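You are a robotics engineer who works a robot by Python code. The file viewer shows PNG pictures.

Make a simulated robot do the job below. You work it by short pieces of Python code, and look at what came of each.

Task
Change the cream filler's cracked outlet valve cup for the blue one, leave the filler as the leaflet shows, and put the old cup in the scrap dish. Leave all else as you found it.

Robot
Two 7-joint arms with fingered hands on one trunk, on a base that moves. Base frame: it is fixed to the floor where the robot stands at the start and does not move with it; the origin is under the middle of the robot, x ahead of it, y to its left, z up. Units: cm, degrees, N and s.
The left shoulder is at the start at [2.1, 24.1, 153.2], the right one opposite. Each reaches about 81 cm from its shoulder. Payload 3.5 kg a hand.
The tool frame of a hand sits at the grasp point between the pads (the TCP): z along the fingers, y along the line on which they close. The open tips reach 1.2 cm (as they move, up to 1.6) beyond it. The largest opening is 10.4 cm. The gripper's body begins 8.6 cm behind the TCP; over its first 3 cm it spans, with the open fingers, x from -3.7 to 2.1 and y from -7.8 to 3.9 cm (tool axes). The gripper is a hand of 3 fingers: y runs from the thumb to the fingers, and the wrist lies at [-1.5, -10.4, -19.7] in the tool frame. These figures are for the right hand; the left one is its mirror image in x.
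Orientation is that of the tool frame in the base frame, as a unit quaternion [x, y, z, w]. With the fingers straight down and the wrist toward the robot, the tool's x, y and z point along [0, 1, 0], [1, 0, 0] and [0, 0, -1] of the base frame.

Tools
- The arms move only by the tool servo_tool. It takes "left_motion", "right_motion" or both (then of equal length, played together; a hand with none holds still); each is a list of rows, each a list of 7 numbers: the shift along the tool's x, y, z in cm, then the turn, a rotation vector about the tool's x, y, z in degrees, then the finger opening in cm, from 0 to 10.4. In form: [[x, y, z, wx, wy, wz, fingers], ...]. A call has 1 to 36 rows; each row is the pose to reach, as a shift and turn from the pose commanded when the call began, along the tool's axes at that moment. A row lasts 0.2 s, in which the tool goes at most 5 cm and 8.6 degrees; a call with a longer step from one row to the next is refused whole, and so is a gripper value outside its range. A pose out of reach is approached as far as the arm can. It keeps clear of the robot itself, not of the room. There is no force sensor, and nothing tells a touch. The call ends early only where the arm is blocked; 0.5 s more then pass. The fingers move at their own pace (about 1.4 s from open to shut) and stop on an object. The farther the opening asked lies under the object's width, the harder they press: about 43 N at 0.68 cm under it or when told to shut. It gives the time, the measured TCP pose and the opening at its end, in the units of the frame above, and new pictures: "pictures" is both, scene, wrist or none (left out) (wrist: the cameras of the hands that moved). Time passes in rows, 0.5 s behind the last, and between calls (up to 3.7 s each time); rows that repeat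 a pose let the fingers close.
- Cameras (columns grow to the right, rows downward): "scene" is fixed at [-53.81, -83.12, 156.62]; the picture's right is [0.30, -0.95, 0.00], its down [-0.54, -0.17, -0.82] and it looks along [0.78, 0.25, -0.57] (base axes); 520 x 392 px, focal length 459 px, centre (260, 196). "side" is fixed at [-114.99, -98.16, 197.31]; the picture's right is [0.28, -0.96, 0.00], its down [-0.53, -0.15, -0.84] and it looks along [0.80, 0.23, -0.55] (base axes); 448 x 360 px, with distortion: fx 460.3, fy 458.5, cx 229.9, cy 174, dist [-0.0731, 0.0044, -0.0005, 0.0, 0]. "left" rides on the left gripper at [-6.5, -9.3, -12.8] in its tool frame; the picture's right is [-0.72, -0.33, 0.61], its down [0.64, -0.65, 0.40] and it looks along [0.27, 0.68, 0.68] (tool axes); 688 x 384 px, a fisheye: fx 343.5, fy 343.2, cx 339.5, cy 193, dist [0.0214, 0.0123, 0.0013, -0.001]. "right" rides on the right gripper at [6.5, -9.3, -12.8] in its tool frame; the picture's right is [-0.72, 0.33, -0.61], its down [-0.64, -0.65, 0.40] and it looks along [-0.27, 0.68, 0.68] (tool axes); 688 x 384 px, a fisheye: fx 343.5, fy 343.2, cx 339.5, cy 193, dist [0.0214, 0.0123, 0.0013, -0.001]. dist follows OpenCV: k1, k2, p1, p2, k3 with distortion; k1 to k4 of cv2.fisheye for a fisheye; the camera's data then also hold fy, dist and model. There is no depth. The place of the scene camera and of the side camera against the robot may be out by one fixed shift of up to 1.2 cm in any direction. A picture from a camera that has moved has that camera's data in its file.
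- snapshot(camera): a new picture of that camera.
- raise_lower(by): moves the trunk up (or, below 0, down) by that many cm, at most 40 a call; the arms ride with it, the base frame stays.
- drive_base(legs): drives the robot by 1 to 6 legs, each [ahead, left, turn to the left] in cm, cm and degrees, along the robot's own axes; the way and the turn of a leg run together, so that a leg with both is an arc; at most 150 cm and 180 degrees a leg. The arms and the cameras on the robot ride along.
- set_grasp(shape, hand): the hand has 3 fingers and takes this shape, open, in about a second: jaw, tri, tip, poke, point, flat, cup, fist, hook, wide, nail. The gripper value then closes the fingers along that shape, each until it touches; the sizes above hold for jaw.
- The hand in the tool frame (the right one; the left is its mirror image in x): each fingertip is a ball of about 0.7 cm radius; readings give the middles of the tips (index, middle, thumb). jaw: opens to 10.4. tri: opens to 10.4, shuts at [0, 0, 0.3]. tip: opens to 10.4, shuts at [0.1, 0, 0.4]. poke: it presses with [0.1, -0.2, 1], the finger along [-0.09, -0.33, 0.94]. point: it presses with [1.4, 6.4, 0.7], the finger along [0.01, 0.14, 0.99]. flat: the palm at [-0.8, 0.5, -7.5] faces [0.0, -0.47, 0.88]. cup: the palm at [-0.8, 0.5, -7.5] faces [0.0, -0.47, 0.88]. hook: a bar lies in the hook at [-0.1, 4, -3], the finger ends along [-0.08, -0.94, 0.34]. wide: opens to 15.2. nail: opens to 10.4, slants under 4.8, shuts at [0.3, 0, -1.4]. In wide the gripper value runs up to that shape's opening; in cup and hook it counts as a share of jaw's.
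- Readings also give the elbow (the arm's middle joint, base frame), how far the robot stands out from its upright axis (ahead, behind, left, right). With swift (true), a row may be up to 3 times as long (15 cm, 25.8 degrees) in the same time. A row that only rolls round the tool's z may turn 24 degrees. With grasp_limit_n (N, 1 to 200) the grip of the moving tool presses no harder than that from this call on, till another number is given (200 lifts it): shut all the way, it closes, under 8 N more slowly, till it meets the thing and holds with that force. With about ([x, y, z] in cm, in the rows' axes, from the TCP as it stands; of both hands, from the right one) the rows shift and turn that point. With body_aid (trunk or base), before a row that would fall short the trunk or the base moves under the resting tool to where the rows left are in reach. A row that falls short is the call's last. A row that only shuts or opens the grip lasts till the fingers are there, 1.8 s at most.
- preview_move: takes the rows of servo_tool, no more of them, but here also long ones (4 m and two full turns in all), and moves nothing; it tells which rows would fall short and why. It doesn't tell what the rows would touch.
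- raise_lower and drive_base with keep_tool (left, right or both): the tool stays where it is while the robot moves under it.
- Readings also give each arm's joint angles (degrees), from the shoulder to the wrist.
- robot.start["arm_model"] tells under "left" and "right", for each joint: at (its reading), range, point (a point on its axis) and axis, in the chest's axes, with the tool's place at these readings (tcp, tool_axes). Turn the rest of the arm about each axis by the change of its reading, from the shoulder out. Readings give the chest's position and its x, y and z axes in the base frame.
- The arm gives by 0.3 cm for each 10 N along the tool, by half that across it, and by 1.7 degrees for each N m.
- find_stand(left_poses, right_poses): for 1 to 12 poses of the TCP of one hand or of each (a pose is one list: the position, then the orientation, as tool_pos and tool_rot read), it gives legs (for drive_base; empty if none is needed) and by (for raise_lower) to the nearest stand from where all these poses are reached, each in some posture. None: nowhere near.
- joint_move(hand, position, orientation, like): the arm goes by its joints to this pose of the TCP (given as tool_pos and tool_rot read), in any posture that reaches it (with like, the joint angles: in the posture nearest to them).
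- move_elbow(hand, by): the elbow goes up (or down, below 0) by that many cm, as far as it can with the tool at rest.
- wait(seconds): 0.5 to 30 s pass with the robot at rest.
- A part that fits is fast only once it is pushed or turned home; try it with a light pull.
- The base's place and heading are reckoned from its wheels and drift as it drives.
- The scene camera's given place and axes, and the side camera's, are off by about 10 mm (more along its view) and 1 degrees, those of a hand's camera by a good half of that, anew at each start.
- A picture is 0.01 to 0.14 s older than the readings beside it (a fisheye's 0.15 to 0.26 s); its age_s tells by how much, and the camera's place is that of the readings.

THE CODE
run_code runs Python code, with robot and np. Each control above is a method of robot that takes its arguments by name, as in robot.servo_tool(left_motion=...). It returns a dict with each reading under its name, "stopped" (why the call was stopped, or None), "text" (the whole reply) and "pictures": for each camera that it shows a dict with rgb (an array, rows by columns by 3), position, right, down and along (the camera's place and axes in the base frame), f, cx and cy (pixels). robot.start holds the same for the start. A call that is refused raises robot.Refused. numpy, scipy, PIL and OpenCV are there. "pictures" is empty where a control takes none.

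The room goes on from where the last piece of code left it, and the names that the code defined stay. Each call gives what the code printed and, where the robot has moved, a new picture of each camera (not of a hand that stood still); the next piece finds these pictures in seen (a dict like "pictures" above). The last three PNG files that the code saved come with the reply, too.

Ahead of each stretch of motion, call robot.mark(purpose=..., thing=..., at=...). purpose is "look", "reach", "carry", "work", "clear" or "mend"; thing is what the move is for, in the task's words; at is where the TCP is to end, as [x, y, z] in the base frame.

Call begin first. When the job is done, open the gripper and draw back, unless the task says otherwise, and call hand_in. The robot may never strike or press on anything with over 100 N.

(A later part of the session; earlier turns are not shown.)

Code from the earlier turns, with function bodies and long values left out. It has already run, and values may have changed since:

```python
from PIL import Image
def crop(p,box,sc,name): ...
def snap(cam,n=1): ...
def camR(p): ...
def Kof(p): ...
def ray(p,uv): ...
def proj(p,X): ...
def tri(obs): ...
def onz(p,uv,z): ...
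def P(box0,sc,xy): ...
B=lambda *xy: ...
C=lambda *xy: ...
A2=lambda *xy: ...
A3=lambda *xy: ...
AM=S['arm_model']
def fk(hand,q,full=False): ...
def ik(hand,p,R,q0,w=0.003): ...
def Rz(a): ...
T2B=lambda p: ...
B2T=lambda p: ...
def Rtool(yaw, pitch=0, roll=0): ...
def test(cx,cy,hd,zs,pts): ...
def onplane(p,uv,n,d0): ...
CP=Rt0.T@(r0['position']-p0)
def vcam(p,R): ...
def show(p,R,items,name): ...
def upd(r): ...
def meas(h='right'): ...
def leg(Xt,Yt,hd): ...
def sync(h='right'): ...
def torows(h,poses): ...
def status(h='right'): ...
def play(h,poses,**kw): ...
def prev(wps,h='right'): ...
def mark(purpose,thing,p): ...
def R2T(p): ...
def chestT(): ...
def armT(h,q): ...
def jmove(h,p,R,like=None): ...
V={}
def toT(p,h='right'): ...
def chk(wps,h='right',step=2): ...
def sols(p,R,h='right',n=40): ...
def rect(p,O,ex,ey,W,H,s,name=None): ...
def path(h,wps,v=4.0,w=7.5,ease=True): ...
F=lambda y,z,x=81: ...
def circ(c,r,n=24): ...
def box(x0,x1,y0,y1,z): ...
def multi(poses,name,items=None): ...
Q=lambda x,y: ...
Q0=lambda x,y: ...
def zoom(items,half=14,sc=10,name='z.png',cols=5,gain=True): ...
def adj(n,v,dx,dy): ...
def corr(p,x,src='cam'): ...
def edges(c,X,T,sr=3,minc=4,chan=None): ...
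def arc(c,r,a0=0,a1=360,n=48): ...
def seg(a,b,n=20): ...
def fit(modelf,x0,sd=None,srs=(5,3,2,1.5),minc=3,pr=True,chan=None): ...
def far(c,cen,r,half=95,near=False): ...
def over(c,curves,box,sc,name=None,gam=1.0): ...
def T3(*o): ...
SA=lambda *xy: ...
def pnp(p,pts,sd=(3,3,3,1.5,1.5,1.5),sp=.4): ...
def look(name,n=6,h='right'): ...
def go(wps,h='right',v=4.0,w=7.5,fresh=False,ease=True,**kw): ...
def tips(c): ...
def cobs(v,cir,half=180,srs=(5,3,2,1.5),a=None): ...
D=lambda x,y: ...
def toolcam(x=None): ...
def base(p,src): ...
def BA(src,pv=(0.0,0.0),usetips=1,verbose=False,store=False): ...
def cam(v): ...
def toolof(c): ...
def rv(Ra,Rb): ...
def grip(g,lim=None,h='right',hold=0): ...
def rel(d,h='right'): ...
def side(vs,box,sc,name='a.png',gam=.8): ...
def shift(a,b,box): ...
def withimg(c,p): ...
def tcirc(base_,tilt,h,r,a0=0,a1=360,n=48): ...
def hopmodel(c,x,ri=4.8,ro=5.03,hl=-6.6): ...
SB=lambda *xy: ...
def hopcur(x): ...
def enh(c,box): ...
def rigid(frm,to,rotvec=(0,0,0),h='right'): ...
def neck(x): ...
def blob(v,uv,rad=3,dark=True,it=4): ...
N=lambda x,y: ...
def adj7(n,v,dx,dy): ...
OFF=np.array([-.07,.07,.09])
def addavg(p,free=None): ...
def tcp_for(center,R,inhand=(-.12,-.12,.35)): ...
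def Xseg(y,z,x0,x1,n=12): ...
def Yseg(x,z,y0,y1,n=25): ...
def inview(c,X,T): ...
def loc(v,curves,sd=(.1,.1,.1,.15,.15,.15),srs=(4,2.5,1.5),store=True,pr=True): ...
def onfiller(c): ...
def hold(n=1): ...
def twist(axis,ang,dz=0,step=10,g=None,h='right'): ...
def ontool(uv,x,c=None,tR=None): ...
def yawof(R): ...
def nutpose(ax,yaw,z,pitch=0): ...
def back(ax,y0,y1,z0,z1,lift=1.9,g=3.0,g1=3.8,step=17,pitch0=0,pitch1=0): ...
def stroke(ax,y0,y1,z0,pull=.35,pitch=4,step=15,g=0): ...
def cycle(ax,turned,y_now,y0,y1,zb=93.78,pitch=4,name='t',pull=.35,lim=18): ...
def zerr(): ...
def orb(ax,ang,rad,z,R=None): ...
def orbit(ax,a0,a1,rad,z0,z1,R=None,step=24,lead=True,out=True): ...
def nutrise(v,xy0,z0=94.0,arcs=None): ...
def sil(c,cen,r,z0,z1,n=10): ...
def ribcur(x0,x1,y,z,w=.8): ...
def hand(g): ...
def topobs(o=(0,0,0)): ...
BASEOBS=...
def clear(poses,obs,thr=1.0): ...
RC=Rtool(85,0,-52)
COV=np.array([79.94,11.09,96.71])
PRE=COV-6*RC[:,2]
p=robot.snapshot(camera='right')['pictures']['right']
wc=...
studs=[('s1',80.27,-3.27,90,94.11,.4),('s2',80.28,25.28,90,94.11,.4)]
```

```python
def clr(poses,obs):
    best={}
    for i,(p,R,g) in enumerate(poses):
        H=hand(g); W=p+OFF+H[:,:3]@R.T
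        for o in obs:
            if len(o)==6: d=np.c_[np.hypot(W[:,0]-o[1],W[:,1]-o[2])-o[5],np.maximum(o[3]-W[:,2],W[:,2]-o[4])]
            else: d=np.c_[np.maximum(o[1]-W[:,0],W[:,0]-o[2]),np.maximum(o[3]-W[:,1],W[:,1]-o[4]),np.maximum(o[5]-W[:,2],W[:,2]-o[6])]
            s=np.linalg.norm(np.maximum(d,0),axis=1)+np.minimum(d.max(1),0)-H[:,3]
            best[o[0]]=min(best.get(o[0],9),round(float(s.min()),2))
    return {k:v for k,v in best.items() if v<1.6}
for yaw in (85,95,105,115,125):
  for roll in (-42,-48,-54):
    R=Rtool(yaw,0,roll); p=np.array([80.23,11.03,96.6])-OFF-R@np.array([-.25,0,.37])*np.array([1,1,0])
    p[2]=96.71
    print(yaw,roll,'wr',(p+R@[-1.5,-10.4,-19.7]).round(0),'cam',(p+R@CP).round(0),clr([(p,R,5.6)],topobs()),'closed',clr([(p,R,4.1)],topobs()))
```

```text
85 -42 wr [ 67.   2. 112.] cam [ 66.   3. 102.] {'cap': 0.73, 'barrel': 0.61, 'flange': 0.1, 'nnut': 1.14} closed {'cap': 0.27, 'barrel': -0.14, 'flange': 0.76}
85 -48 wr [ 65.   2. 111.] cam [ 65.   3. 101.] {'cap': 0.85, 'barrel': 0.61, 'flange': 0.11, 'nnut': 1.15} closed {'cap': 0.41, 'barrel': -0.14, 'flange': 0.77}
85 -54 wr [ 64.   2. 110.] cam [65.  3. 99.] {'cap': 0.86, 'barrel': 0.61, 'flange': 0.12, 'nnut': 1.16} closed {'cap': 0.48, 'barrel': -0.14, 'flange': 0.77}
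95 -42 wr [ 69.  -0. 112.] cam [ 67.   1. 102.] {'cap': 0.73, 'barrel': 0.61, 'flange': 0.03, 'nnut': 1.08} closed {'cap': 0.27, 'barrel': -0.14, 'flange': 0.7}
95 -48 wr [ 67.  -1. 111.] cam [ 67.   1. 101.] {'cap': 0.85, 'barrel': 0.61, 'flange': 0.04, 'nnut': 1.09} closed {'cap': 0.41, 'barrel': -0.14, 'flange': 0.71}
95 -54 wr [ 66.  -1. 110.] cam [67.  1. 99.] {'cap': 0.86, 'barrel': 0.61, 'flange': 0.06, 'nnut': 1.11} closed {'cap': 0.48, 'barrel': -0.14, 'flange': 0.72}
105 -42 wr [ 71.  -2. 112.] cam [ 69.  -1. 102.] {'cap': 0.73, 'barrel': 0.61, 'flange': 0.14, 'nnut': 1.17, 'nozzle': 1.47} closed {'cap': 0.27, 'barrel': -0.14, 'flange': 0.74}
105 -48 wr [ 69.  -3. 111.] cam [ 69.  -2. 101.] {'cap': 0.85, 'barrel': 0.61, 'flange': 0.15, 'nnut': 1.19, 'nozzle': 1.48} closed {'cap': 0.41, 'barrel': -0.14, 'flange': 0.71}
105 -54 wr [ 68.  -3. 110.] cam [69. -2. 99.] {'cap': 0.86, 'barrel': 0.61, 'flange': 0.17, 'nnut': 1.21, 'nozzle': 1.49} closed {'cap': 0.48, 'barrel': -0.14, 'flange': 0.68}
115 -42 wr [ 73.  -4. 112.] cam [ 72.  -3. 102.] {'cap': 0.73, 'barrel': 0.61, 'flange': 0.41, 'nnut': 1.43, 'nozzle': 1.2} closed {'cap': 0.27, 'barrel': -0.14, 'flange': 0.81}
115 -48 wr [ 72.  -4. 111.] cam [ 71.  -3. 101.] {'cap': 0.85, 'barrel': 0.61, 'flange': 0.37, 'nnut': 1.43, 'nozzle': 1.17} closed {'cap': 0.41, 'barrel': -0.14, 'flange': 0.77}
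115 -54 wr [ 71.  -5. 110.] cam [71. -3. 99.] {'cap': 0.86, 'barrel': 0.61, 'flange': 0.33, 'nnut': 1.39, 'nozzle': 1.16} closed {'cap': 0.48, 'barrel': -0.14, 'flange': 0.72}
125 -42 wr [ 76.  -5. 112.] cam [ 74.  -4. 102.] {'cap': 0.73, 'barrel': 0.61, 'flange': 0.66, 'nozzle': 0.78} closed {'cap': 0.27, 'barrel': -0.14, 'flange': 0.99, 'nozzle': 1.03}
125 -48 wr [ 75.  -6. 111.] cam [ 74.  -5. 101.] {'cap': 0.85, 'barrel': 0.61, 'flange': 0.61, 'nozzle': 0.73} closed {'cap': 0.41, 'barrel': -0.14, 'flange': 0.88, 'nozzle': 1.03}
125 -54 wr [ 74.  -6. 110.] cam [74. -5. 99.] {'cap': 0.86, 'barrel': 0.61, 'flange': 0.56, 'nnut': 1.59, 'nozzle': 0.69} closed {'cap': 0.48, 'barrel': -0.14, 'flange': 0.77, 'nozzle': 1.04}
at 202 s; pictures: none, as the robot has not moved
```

```python
RC=Rtool(108,0,-48); COV=np.array([80.23,11.03,96.6])-OFF-RC@np.array([-.25,0,.37])*np.array([1,1,0]); COV[2]=96.85
PRE=COV-5*RC[:,2]; print(COV,PRE)
wc=[((95.6,-16.6,92.5),Rtool(10),4.2),((93.5,-14.5,96.5),Rtool(24,0,-8),4.6),((85,-10.5,99),Rtool(60,0,-28),5.6),((75.5,-2.5,101),Rtool(95,0,-40),5.6),((74.8,6,101),Rtool(105,0,-45),5.6),(PRE,RC,5.6)]
chk(wc); clear(path('right',wc),topobs()+BASEOBS+studs,2.5); prev(wc)
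for nm,p in (('SETb',COV+[30.6,-.3,-2.8]),('SETf',COV+[22.4,-.3,-2.8])):
    s=sols(p,RC)
    print(nm,len(s)); 
    for a in s[::max(1,len(s)//3)]: print('  ',a)
```

```text
[79.87939883 10.8233384  96.85      ] [ 76.34553519   9.6751165  100.19565303]
0 [ 95.6 -16.6  90.5] e 0.0 q [ 49.  57. -83. 103.  19. -54.  80.] elb [ 74. -42. 122.] wr [ 86. -20. 110.] cam [ 85. -12. 103.]
2 [ 94.2 -15.2  95.2] e 0.0 q [ 54.  60. -84. 113.  23. -60.  70.] elb [ 75. -43. 124.] wr [ 84. -18. 115.] cam [ 83. -11. 107.]
4 [ 91.6 -13.6  97.1] e 0.0 q [ 57.  60. -87. 121.  19. -64.  62.] elb [ 75. -43. 125.] wr [ 81. -17. 116.] cam [ 79. -11. 108.]
6 [ 88.6 -12.2  97.9] e 0.0 q [ 57.  60. -91. 128.  12. -66.  54.] elb [ 75. -43. 125.] wr [ 77. -16. 117.] cam [ 75. -12. 108.]
8 [ 85.6 -10.8  98.8] e 0.0 q [ 57.  59. -95. 134.   6. -69.  46.] elb [ 75. -43. 124.] wr [ 74. -16. 117.] cam [ 71. -12. 107.]
10 [82.  -8.  99.6] e 0.0 q [  56.   56. -100.  139.   -2.  -69.   38.] elb [ 76. -42. 123.] wr [ 70. -15. 117.] cam [ 67. -13. 107.]
12 [ 78.3  -4.8 100.4] e 0.59 q [  56.   52. -104.  141.   -8.  -67.   30.] elb [ 76. -40. 122.] wr [ 67. -14. 117.] cam [ 65. -13. 107.]
14 [ 75.3  -0.5 101. ] e 0.48 q [  57.   45. -107.  141.  -11.  -66.   22.] elb [ 77. -37. 121.] wr [ 65. -12. 116.] cam [ 63. -11. 106.]
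16 [ 75.2   7.1 100.8] e 0.0 q [  60.   33. -107.  132.   -8.  -64.   18.] elb [ 79. -31. 120.] wr [ 65.  -7. 116.] cam [ 65.  -5. 105.]
18 [ 76.3   9.6 100.2] e 0.0 q [  60.   30. -107.  127.   -8.  -60.   17.] elb [ 80. -29. 120.] wr [ 67.  -5. 115.] cam [ 66.  -3. 104.]
19 [ 76.3   9.7 100.2] e 0.0 q [  60.   29. -107.  127.   -8.  -60.   17.] elb [ 80. -29. 120.] wr [ 67.  -4. 115.] cam [ 66.  -3. 104.]
clearance {'cap': (1.54, 17, [-1.1, 3.5, 0.4]), 'nozzle': (1.96, 17, [0.0, -3.6, 0.3])} rows 20
every row is in reach
right fingertips at the last pose, as now bent (base frame): [[54.4, -53.5, 99.6], [55.3, -54.1, 100.9], [51.4, -58.2, 100.1]]
SETb 30
   (array([ 78., -16., 118.]), array([  54.,    3.,  -37.,   27.,   85.,  -33., -129.]), np.float64(25.0))
   (array([ 78., -16., 118.]), array([  55.,    3.,  -37.,   26.,   86.,  -33., -129.]), np.float64(24.0))
   (array([ 80., -17., 121.]), array([ 66.,   8., -97.,  26., -21.,  21.,  35.]), np.float64(24.0))
SETf 26
   (array([ 68., -17., 109.]), array([  28.,   -3.,  -11.,   68.,   41.,  -49., -109.]), np.float64(20.0))
   (array([ 71., -22., 110.]), array([ 33.,   8., -30.,  68.,  50., -39., -97.]), np.float64(31.0))
   (array([ 77., -26., 116.]), array([  48.,   22.,  -67.,   68., -120.,   21.,  109.]), np.float64(44.0))
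   (array([ 82., -24., 125.]), array([  74.,   21., -116.,   68.,  -36.,   -7.,   63.]), np.float64(31.0))
at 202 s; pictures: scene, side
```

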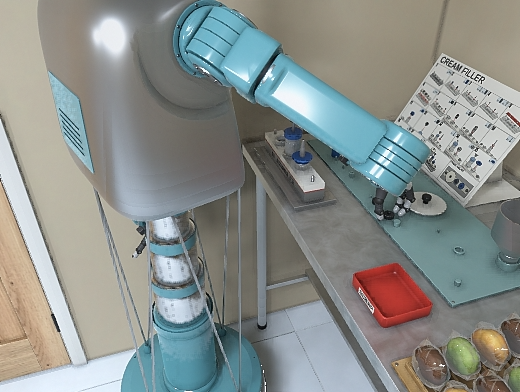

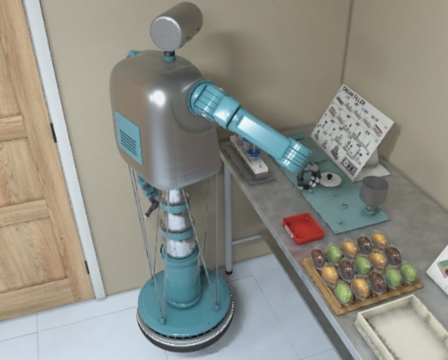

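```python
wc=[((95.6,-16.6,92.5),Rtool(10),4.2),((93.5,-14.5,96),Rtool(24,0,-8),4.6),((85,-10,98.3),Rtool(60,0,-28),5.6),((75.3,-2,100),Rtool(95,0,-42),5.6),((74.6,6,100.5),Rtool(105,0,-46),5.6),(PRE,RC,5.6)]
clear(path('right',wc),topobs()+BASEOBS+studs,2.5)
t=robot.preview_move(right_motion=torows('right',path('right',wc)))['text']; print(t[:60])
if t.startswith('every'):
    mark('reach','cover (by its barrel)',COV); go(wc); c=look('v1')
    cur=[tcirc(80.23,11.03,z,r) if False else np.c_[80.23+r*np.cos(np.linspace(0,6.28,40)),11.03+r*np.sin(np.linspace(0,6.28,40)),np.full(40,z)] for z,r in ((98.76,2.48),(100.14,2.48),(93.5,2.12))]
    cur.append(np.c_[80.25+2.8*np.cos(np.linspace(0,6.28,40)),4+2.8*np.sin(np.linspace(0,6.28,40)),np.full(40,96.06)])
    over(c,cur,np.array([0,0,688,384]),2,'a.png',.8)
```

```text
clearance {'nozzle': (1.99, 17, [0.0, -3.6, 0.3]), 'cap': (1.54, 17, [-1.1, 3.5, 0.4])} rows 20
every row is in reach
right fingertips at the last pose, as 
right t 206.1 pos [ 76.38   9.81 100.25] err [0.03 0.14 0.05] rot err [-0.1  0.2 -0.1] open 5.47 q [61.7, 28.6, -107.9, 126.2, -8.3, -60.6, 18.6] elbow [ 79.82 -28.36 120.46]
at 206 s; pictures: scene, right, side, a.png
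```

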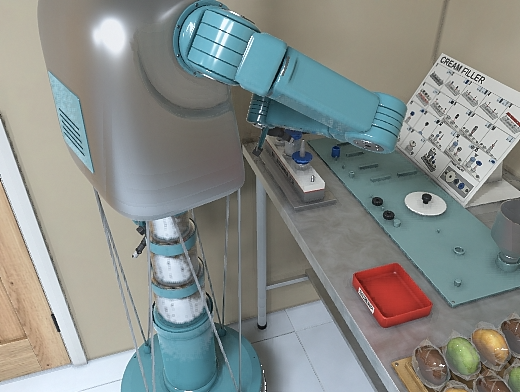

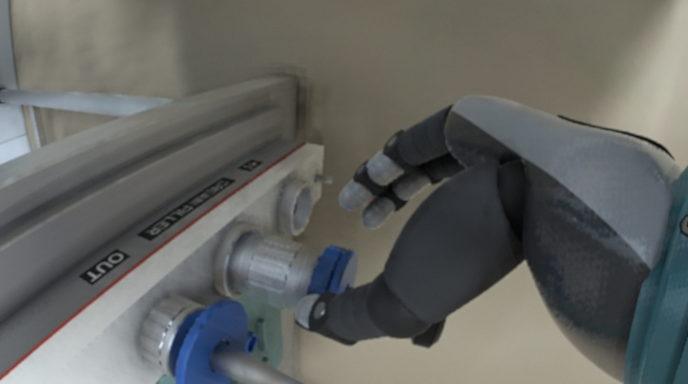

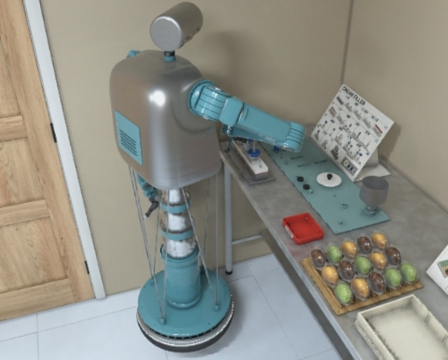

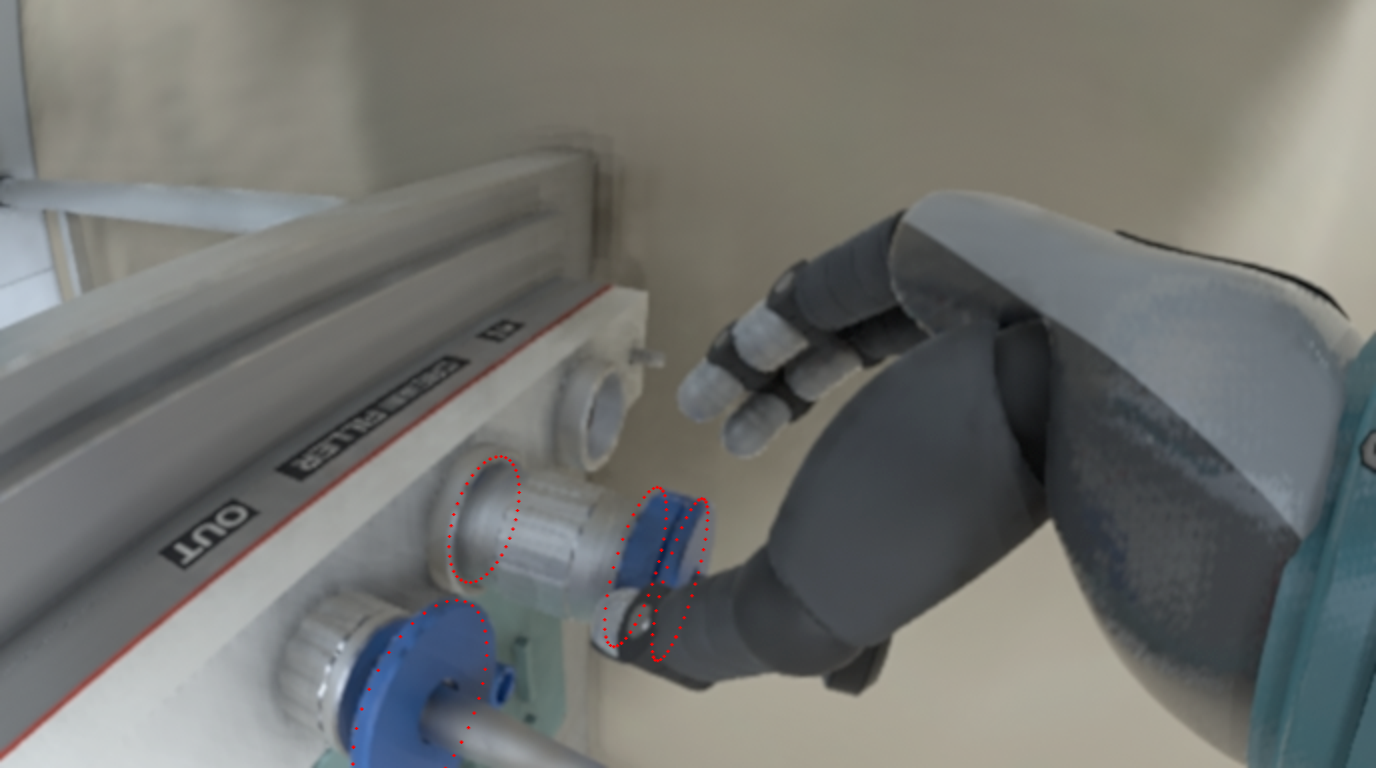

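```python
go([(COV,RC,5.3)],v=2.5); c=look('v2')
over(c,cur,np.array([0,0,688,384]),2,'a.png',.8); print(c['tips'] and None if False else B2T(np.array(c['tips'])).round(2) if False else [B2T(t).round(2) for t in c['tips']])
```

```text
right t 207.3 pos [79.67 10.91 97.01] err [-0.21  0.09  0.16] rot err [-0.2  0.1 -0.2] open 5.36 q [60.4, 28.2, -107.1, 115.9, -9.6, -51.1, 19.7] elbow [ 79.46 -27.98 119.81]
[array([-2.37,  2.5 ,  0.43]), array([-3.38,  1.14,  0.41]), array([ 2.76, -2.07,  0.26])]
at 207 s; pictures: scene, right, side, a.png
```

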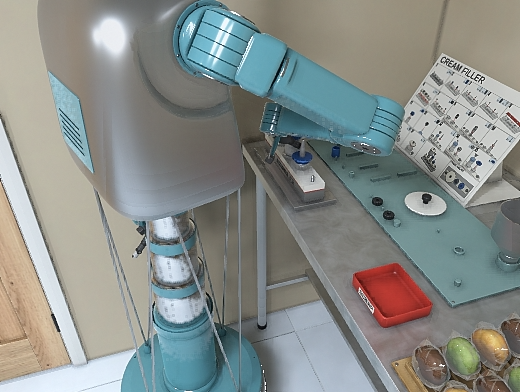

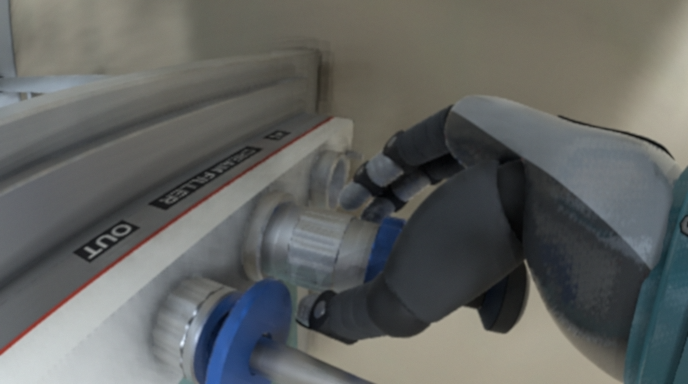

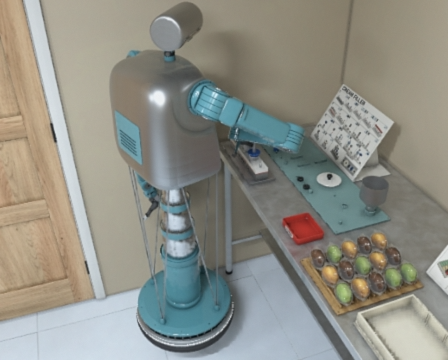

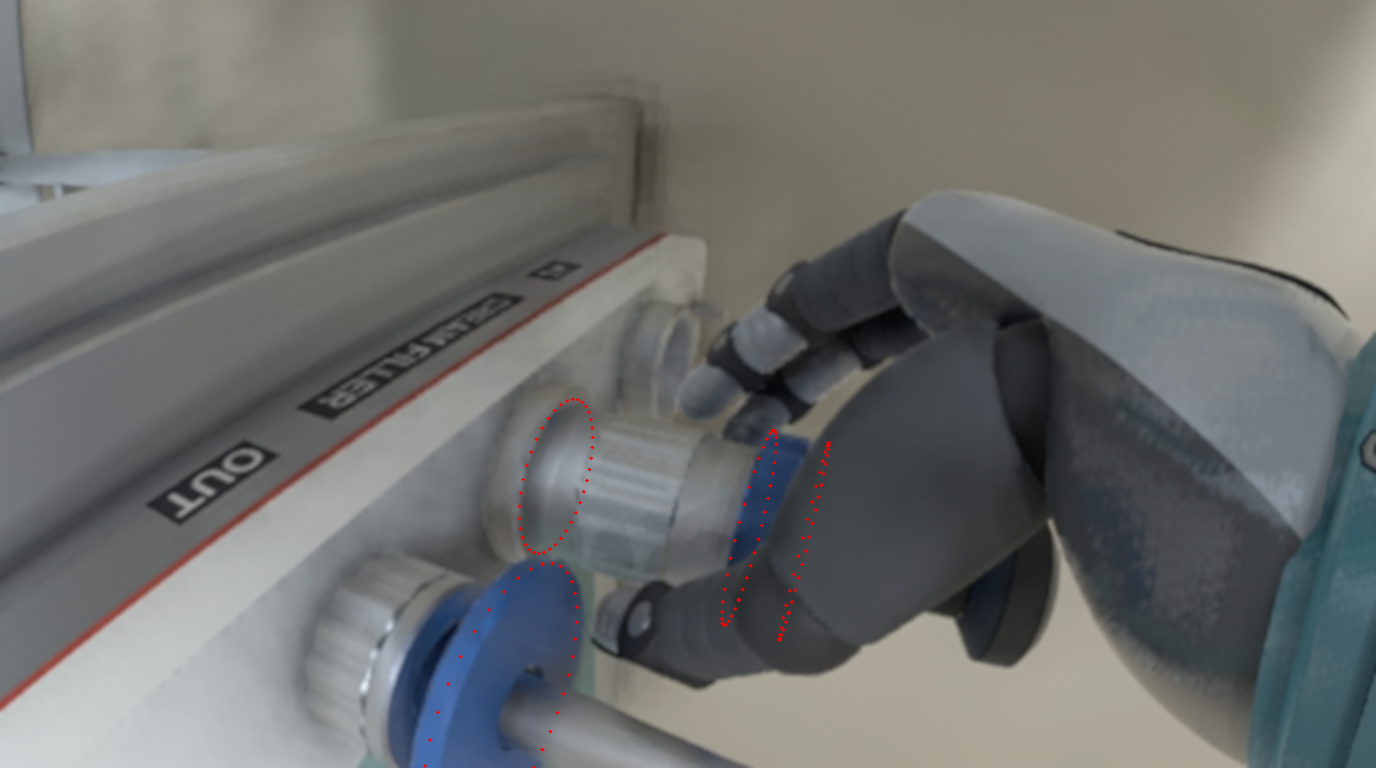

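```python
grip(3.0,25,hold=1); c=look('v3'); print(c['tips'] if 'tips' in c else V['v3']['tips']); print(V['v3']['tool'][0].round(2))
side(['v2','v3'],np.array([100,80,480,384]),2,'a.png')
```

```text
right t 209.0 pos [79.66 10.86 97.03] err [-0.22  0.03  0.18] rot err [-0.2  0.1 -0.1] open 3.12 q [60.5, 28.3, -107.2, 116.0, -9.6, -51.1, 19.6] elbow [ 79.26 -28.26 120.08]
[[ 0.56  2.27  0.35]
 [-1.1   2.36  0.41]
 [ 0.02 -2.47  0.3 ]]
[79.66 10.86 97.03]
at 209 s; pictures: scene, right, side, a.png
```

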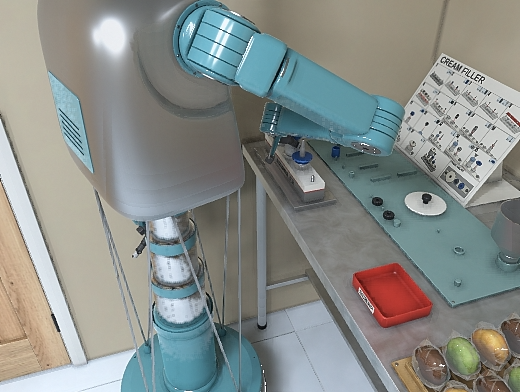

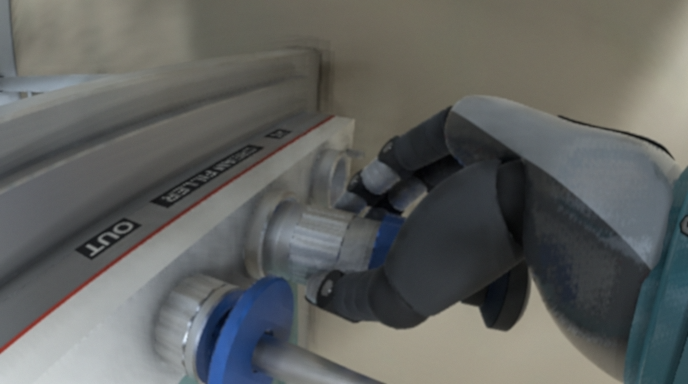

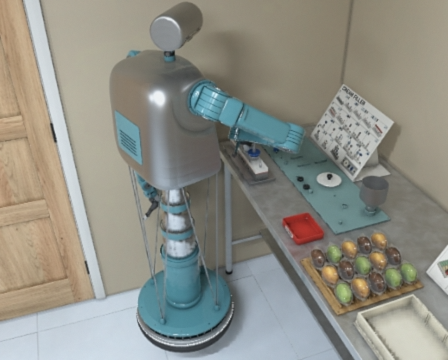

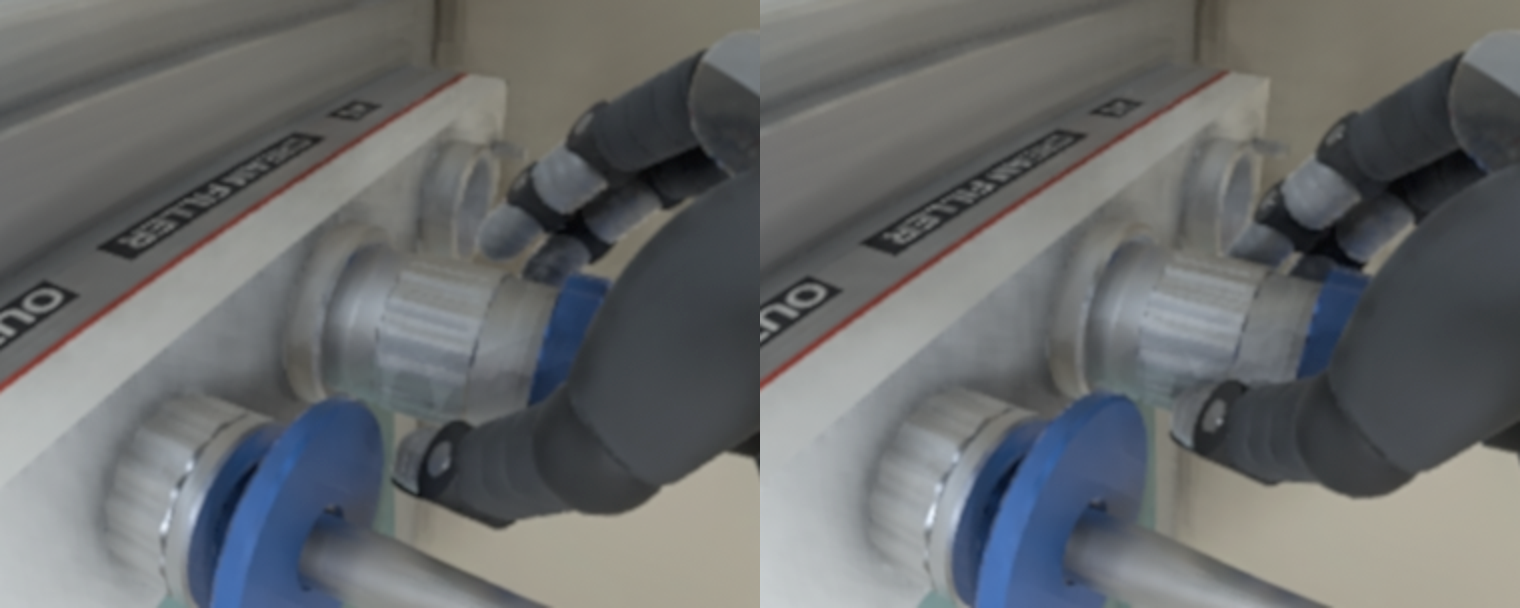

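```python
p,R=V['v3']['tool']; W=p+V['v3']['tips']@R.T; print(W.round(2), np.hypot(W[:,0]-80.23,W[:,1]-11.03).round(2))
def circ(x,y,z,r,n=48): a=np.linspace(0,2*np.pi,n); return np.c_[x+r*np.cos(a),y+r*np.sin(a),np.full(n,z)]
ims=[]
for v in ('v1','v2','v3'):
    c=cam(v); u=proj(c,np.array([[80.23,11.03,96.5]])).reshape(-1,2)[0].astype(int)
    box=np.array([u[0]-85,u[1]-65,u[0]+85,u[1]+65])
    ims.append(over(c,[circ(80.23,11.03,z,r) for z,r in ((94.5,2.12),(96.7,2.12),(98.76,2.12))],box,4,None,.8))
Image.fromarray(np.vstack([np.hstack(ims[:2]),np.hstack([ims[2],over(cam('v3'),[],box,4,None,.8)])])).save('a.png')
```

```text
[[78.85 12.98 96.37]
 [79.93 13.43 97.56]
 [80.62  8.57 96.82]] [2.39 2.42 2.49]
at 209 s; pictures: a.png
```

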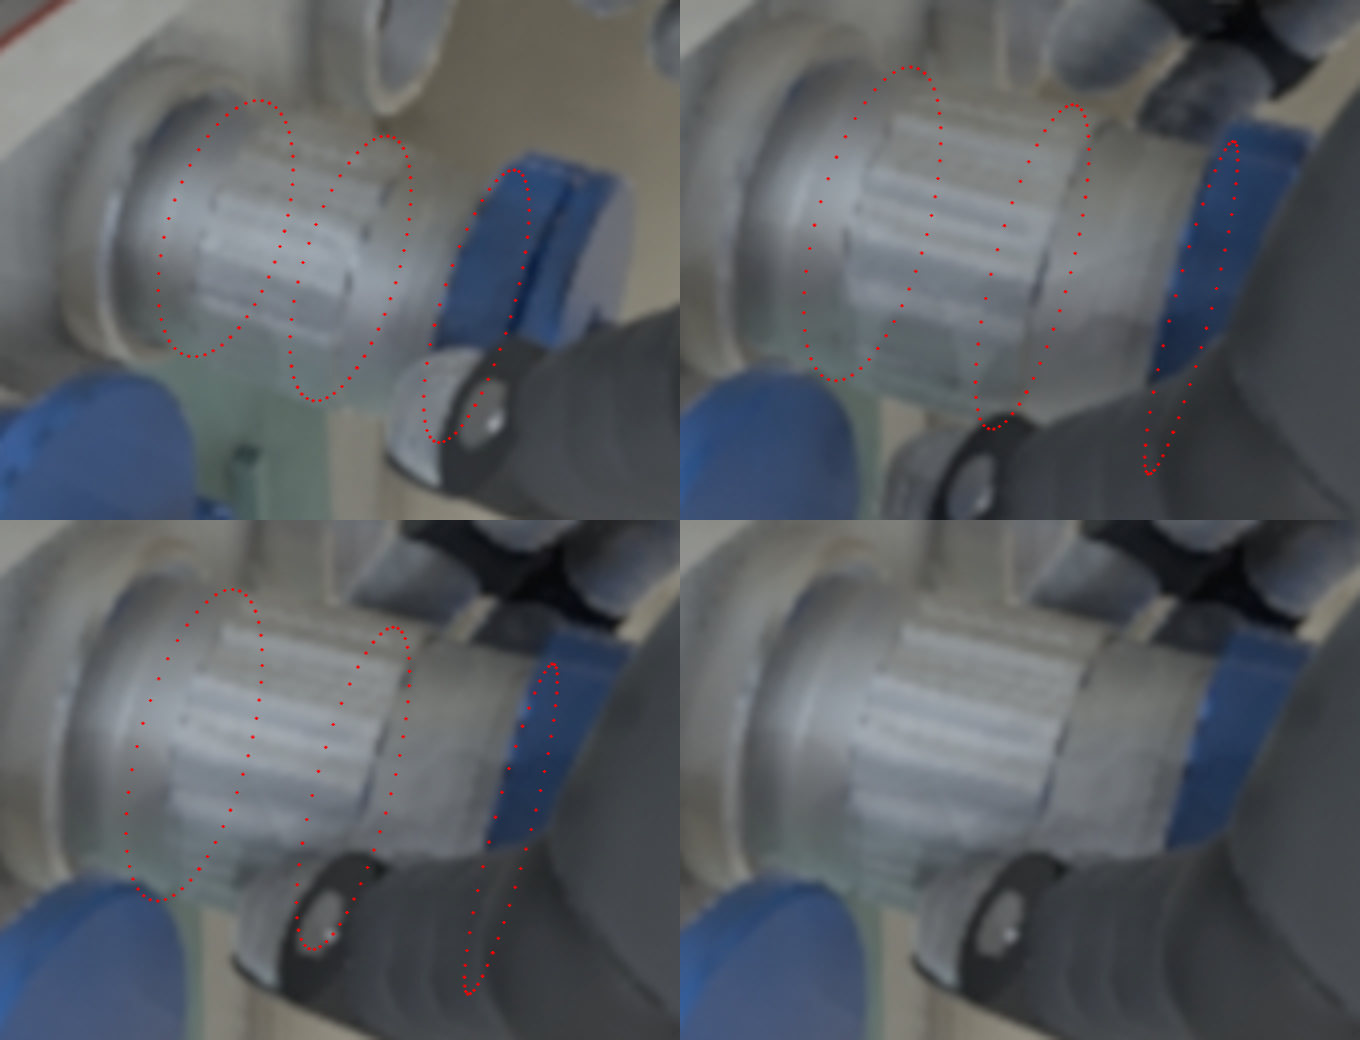

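```python
mark('carry','cover',COV+[0,0,5])
go([(COV+[0,0,.8],RC,2.5)],v=.4); c=look('v4'); print(V['v4']['tips'])
side(['v3','v4'],np.array([0,80,400,384]),2,'a.png')
```

```text
right t 210.2 pos [79.83 10.76 97.47] err [-0.05 -0.07 -0.18] rot err [-0.5  0.3 -0.1] open 3.0 q [61.2, 28.6, -107.0, 116.8, -8.4, -51.3, 19.1] elbow [ 79.74 -28.18 120.16]
[[ 0.56  2.27  0.35]
 [-0.9   2.32  0.39]
 [ 0.18 -2.44  0.4 ]]
at 210 s; pictures: scene, right, side, a.png
```

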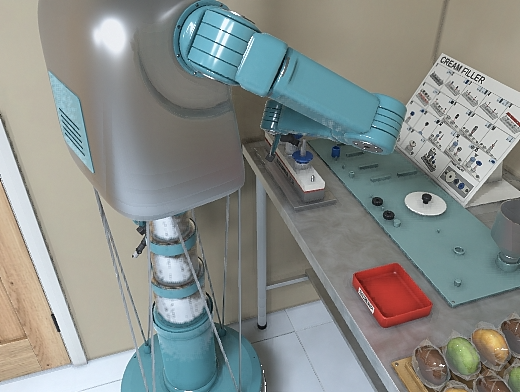

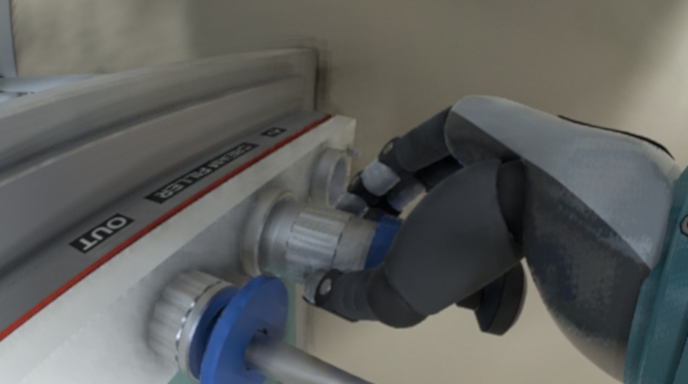

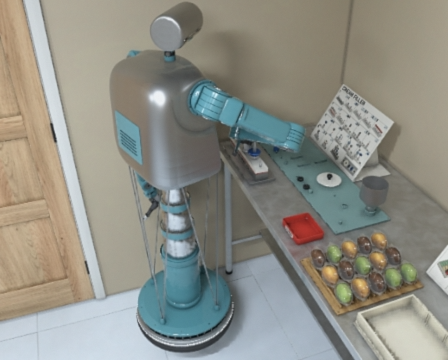

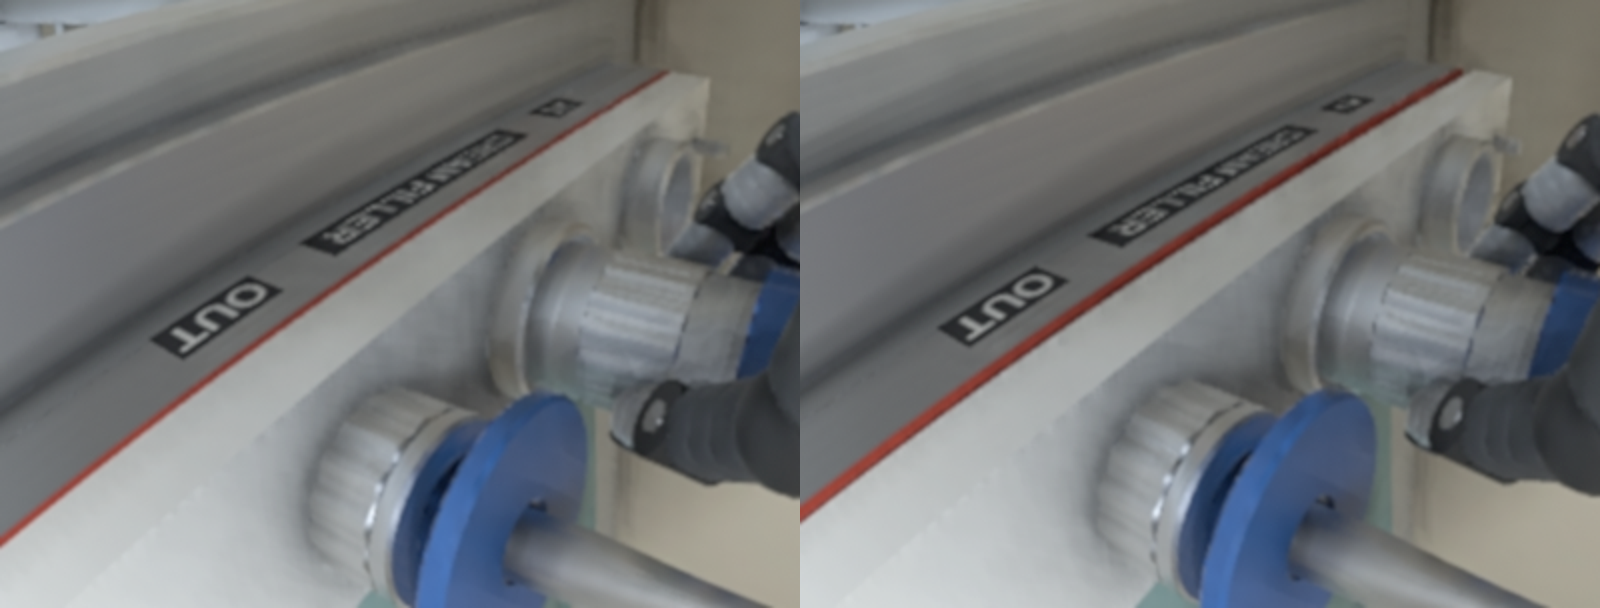

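```python
go([(COV+[0,0,2.4],RC,2.5)],v=.6); c=look('v5'); print(V['v5']['tips'])
side(['v4','v5'],np.array([0,80,400,384]),2,'a.png')
```

```text
right t 211.5 pos [79.73 10.75 99.12] err [-0.15 -0.07 -0.13] rot err [-0.3  0.3 -0.1] open 2.98 q [63.8, 28.9, -107.1, 119.7, -5.7, -53.3, 18.8] elbow [ 80.2  -28.09 121.12]
[[ 0.56  2.27  0.35]
 [-1.05  2.33  0.43]
 [ 0.15 -2.51  0.31]]
at 212 s; pictures: scene, right, side, a.png
```

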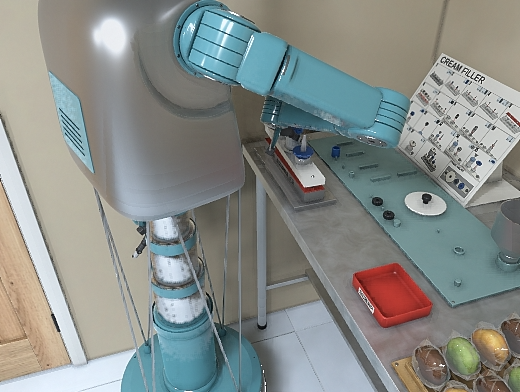

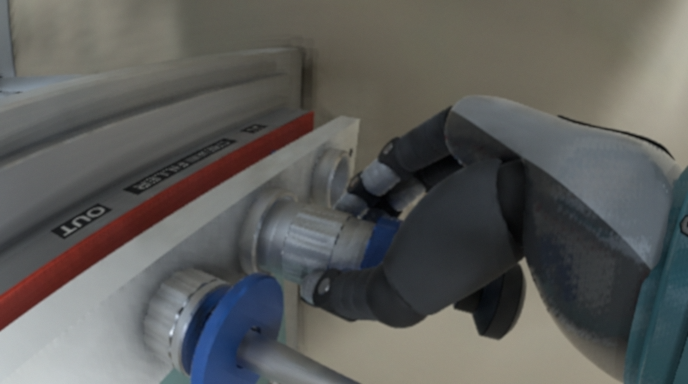

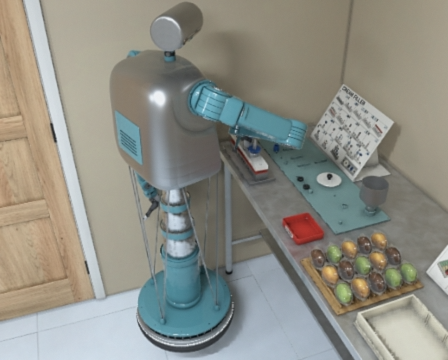

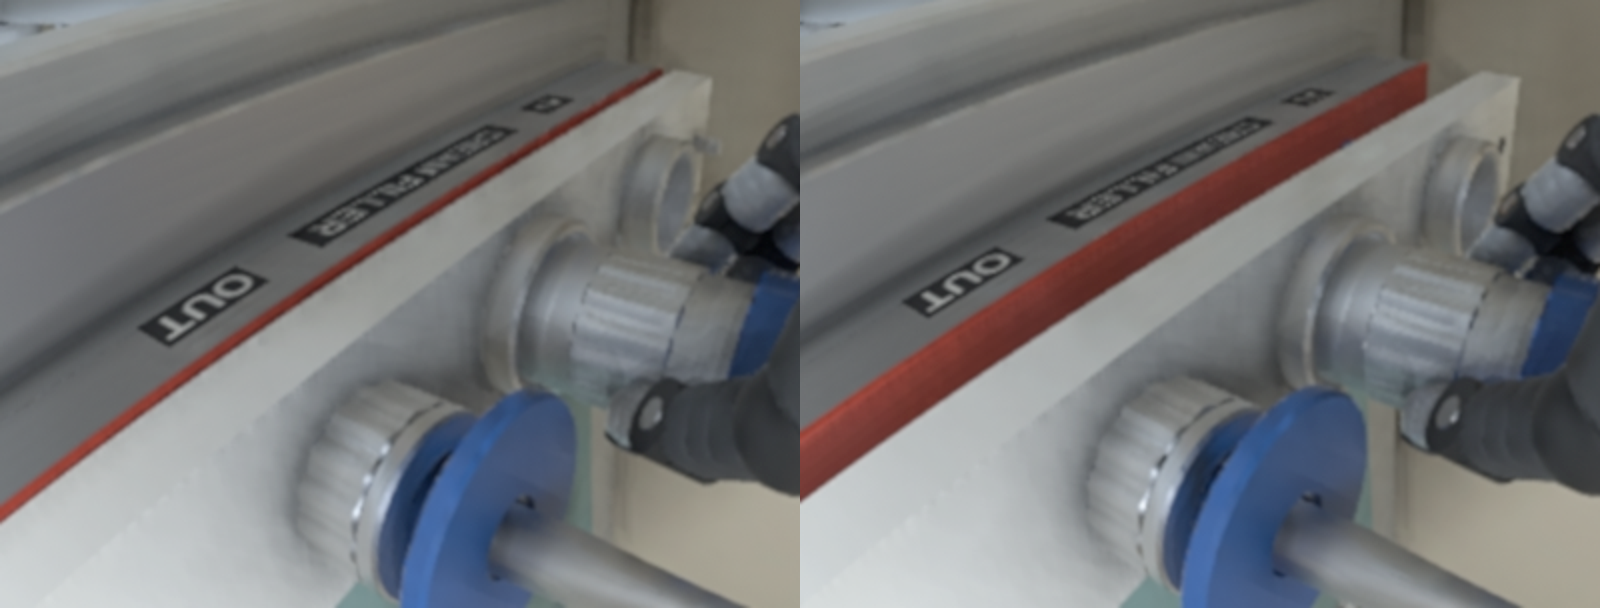

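```python
go([(COV+[0,0,3.9],RC,2.3),(COV+[0,0,6.0],RC,2.3,1.2)],v=.8,grasp_limit_n=30); c=look('v6'); print(V['v6']['tips'])
side(['v5','v6'],np.array([0,80,400,384]),2,'a.png')
im=seen if False else robot.snapshot(camera='scene')['pictures']['scene']['rgb']
ims=np.mean([robot.snapshot(camera='scene')['pictures']['scene']['rgb'] for i in range(6)],0).astype(np.uint8)
Image.fromarray(ims).crop((240,100,370,220)).resize((1040,960),Image.BICUBIC).save('b.png')
```

```text
right t 213.1 pos [ 79.81  10.96 102.93] err [-0.07  0.14  0.08] rot err [-0.1  0.2 -0.3] open 2.94 q [67.9, 29.6, -105.0, 124.7, 0.2, -56.5, 16.7] elbow [ 81.34 -28.13 123.29]
[[ 0.56  2.27  0.35]
 [-1.03  2.39  0.48]
 [ 0.16 -2.37  0.31]]
at 213 s; pictures: scene, right, side, a.png, b.png
```

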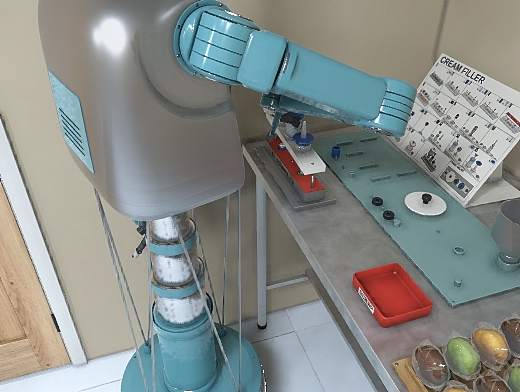

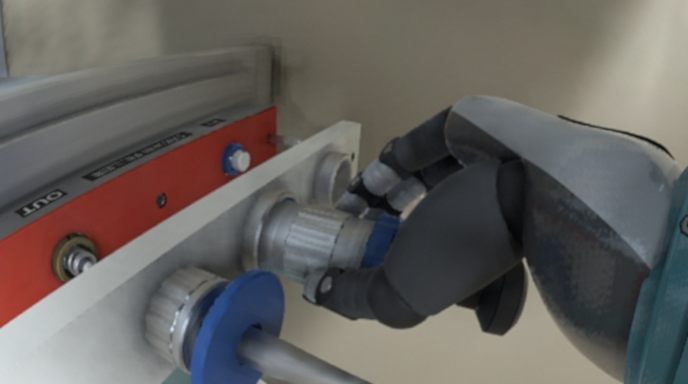

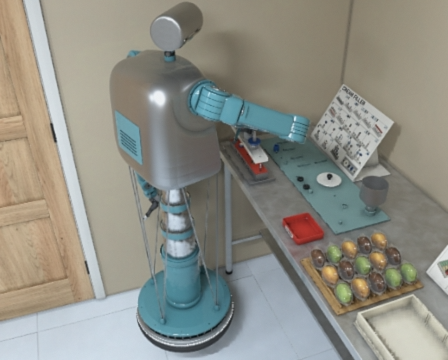

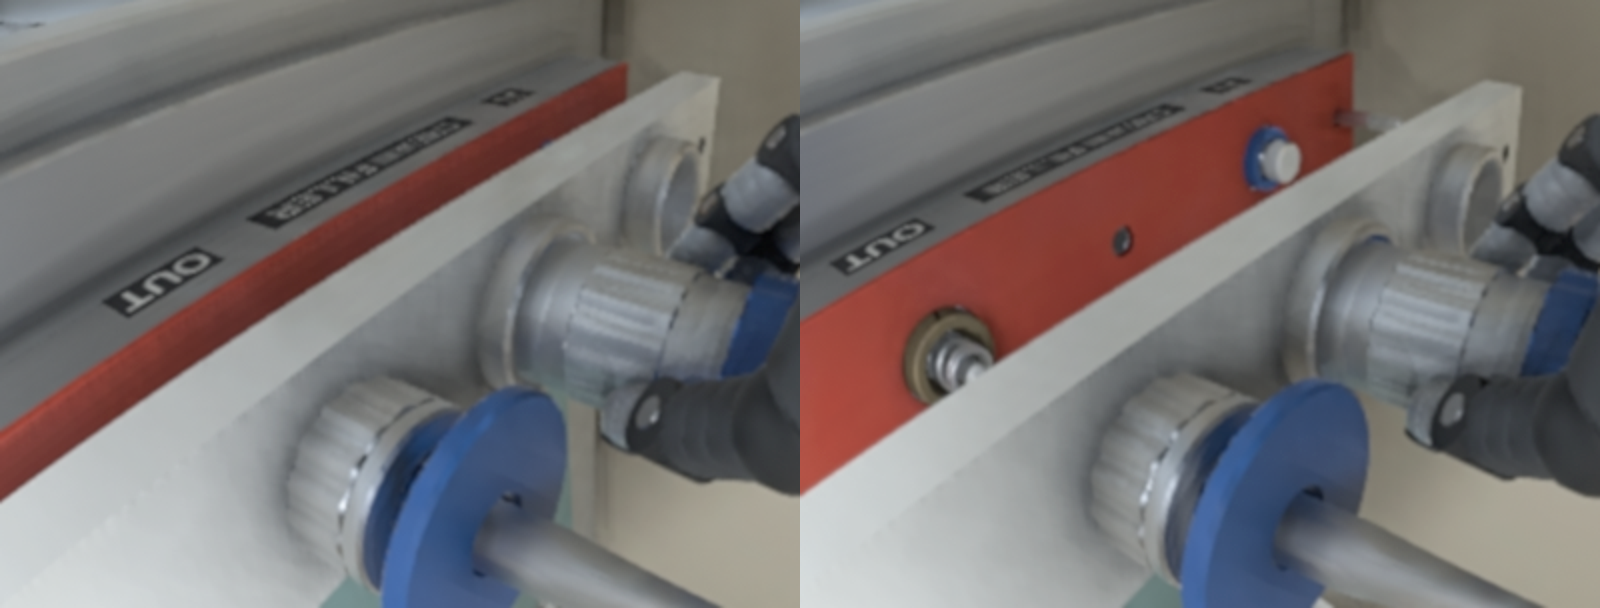

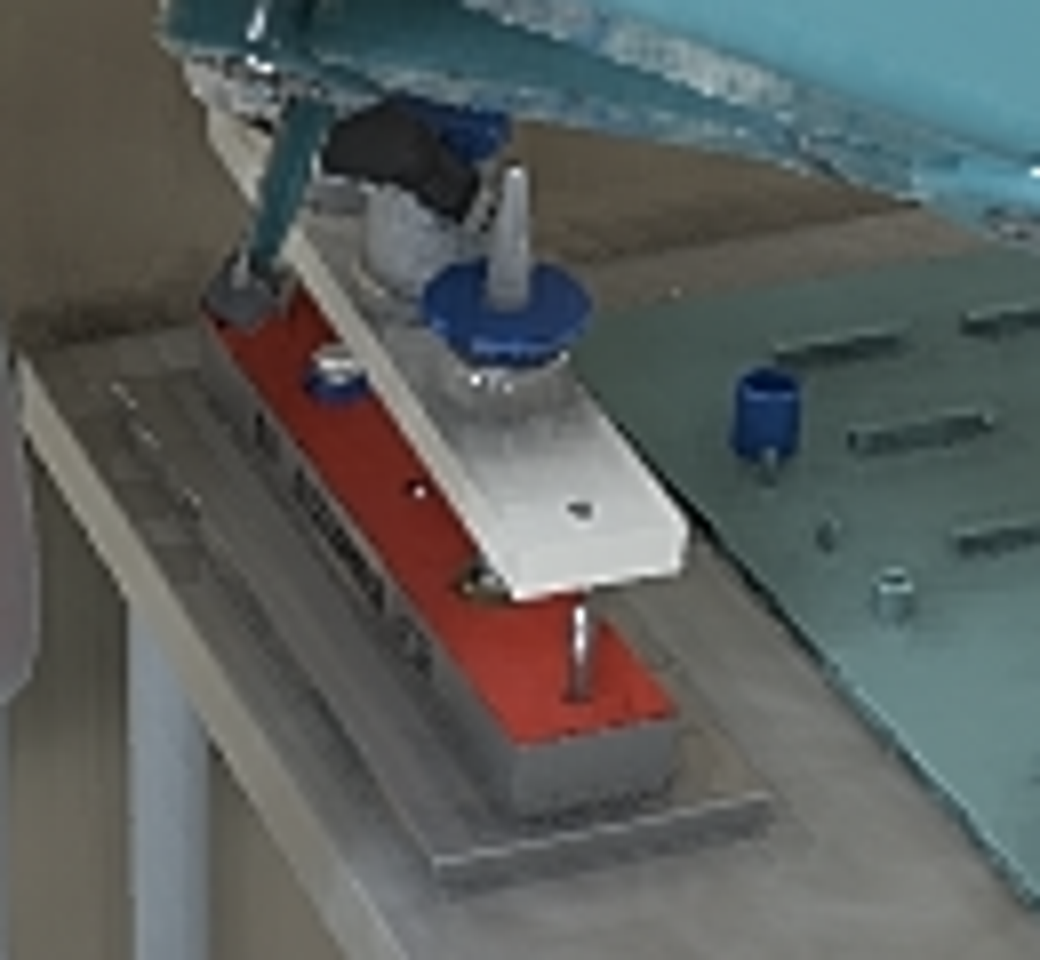

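```python
c=look('v6',10)
a=over(c,[],np.array([35,215,125,305]),9,None,.7); b=over(c,[],np.array([205,125,265,195]),11.57,None,.7)
Image.fromarray(np.hstack([a[:809],b[:809]])).save('a.png')
print(c['position'])
```

```text
[ 69.90711655  -2.31167441 106.57336863]
at 213 s; pictures: a.png
```

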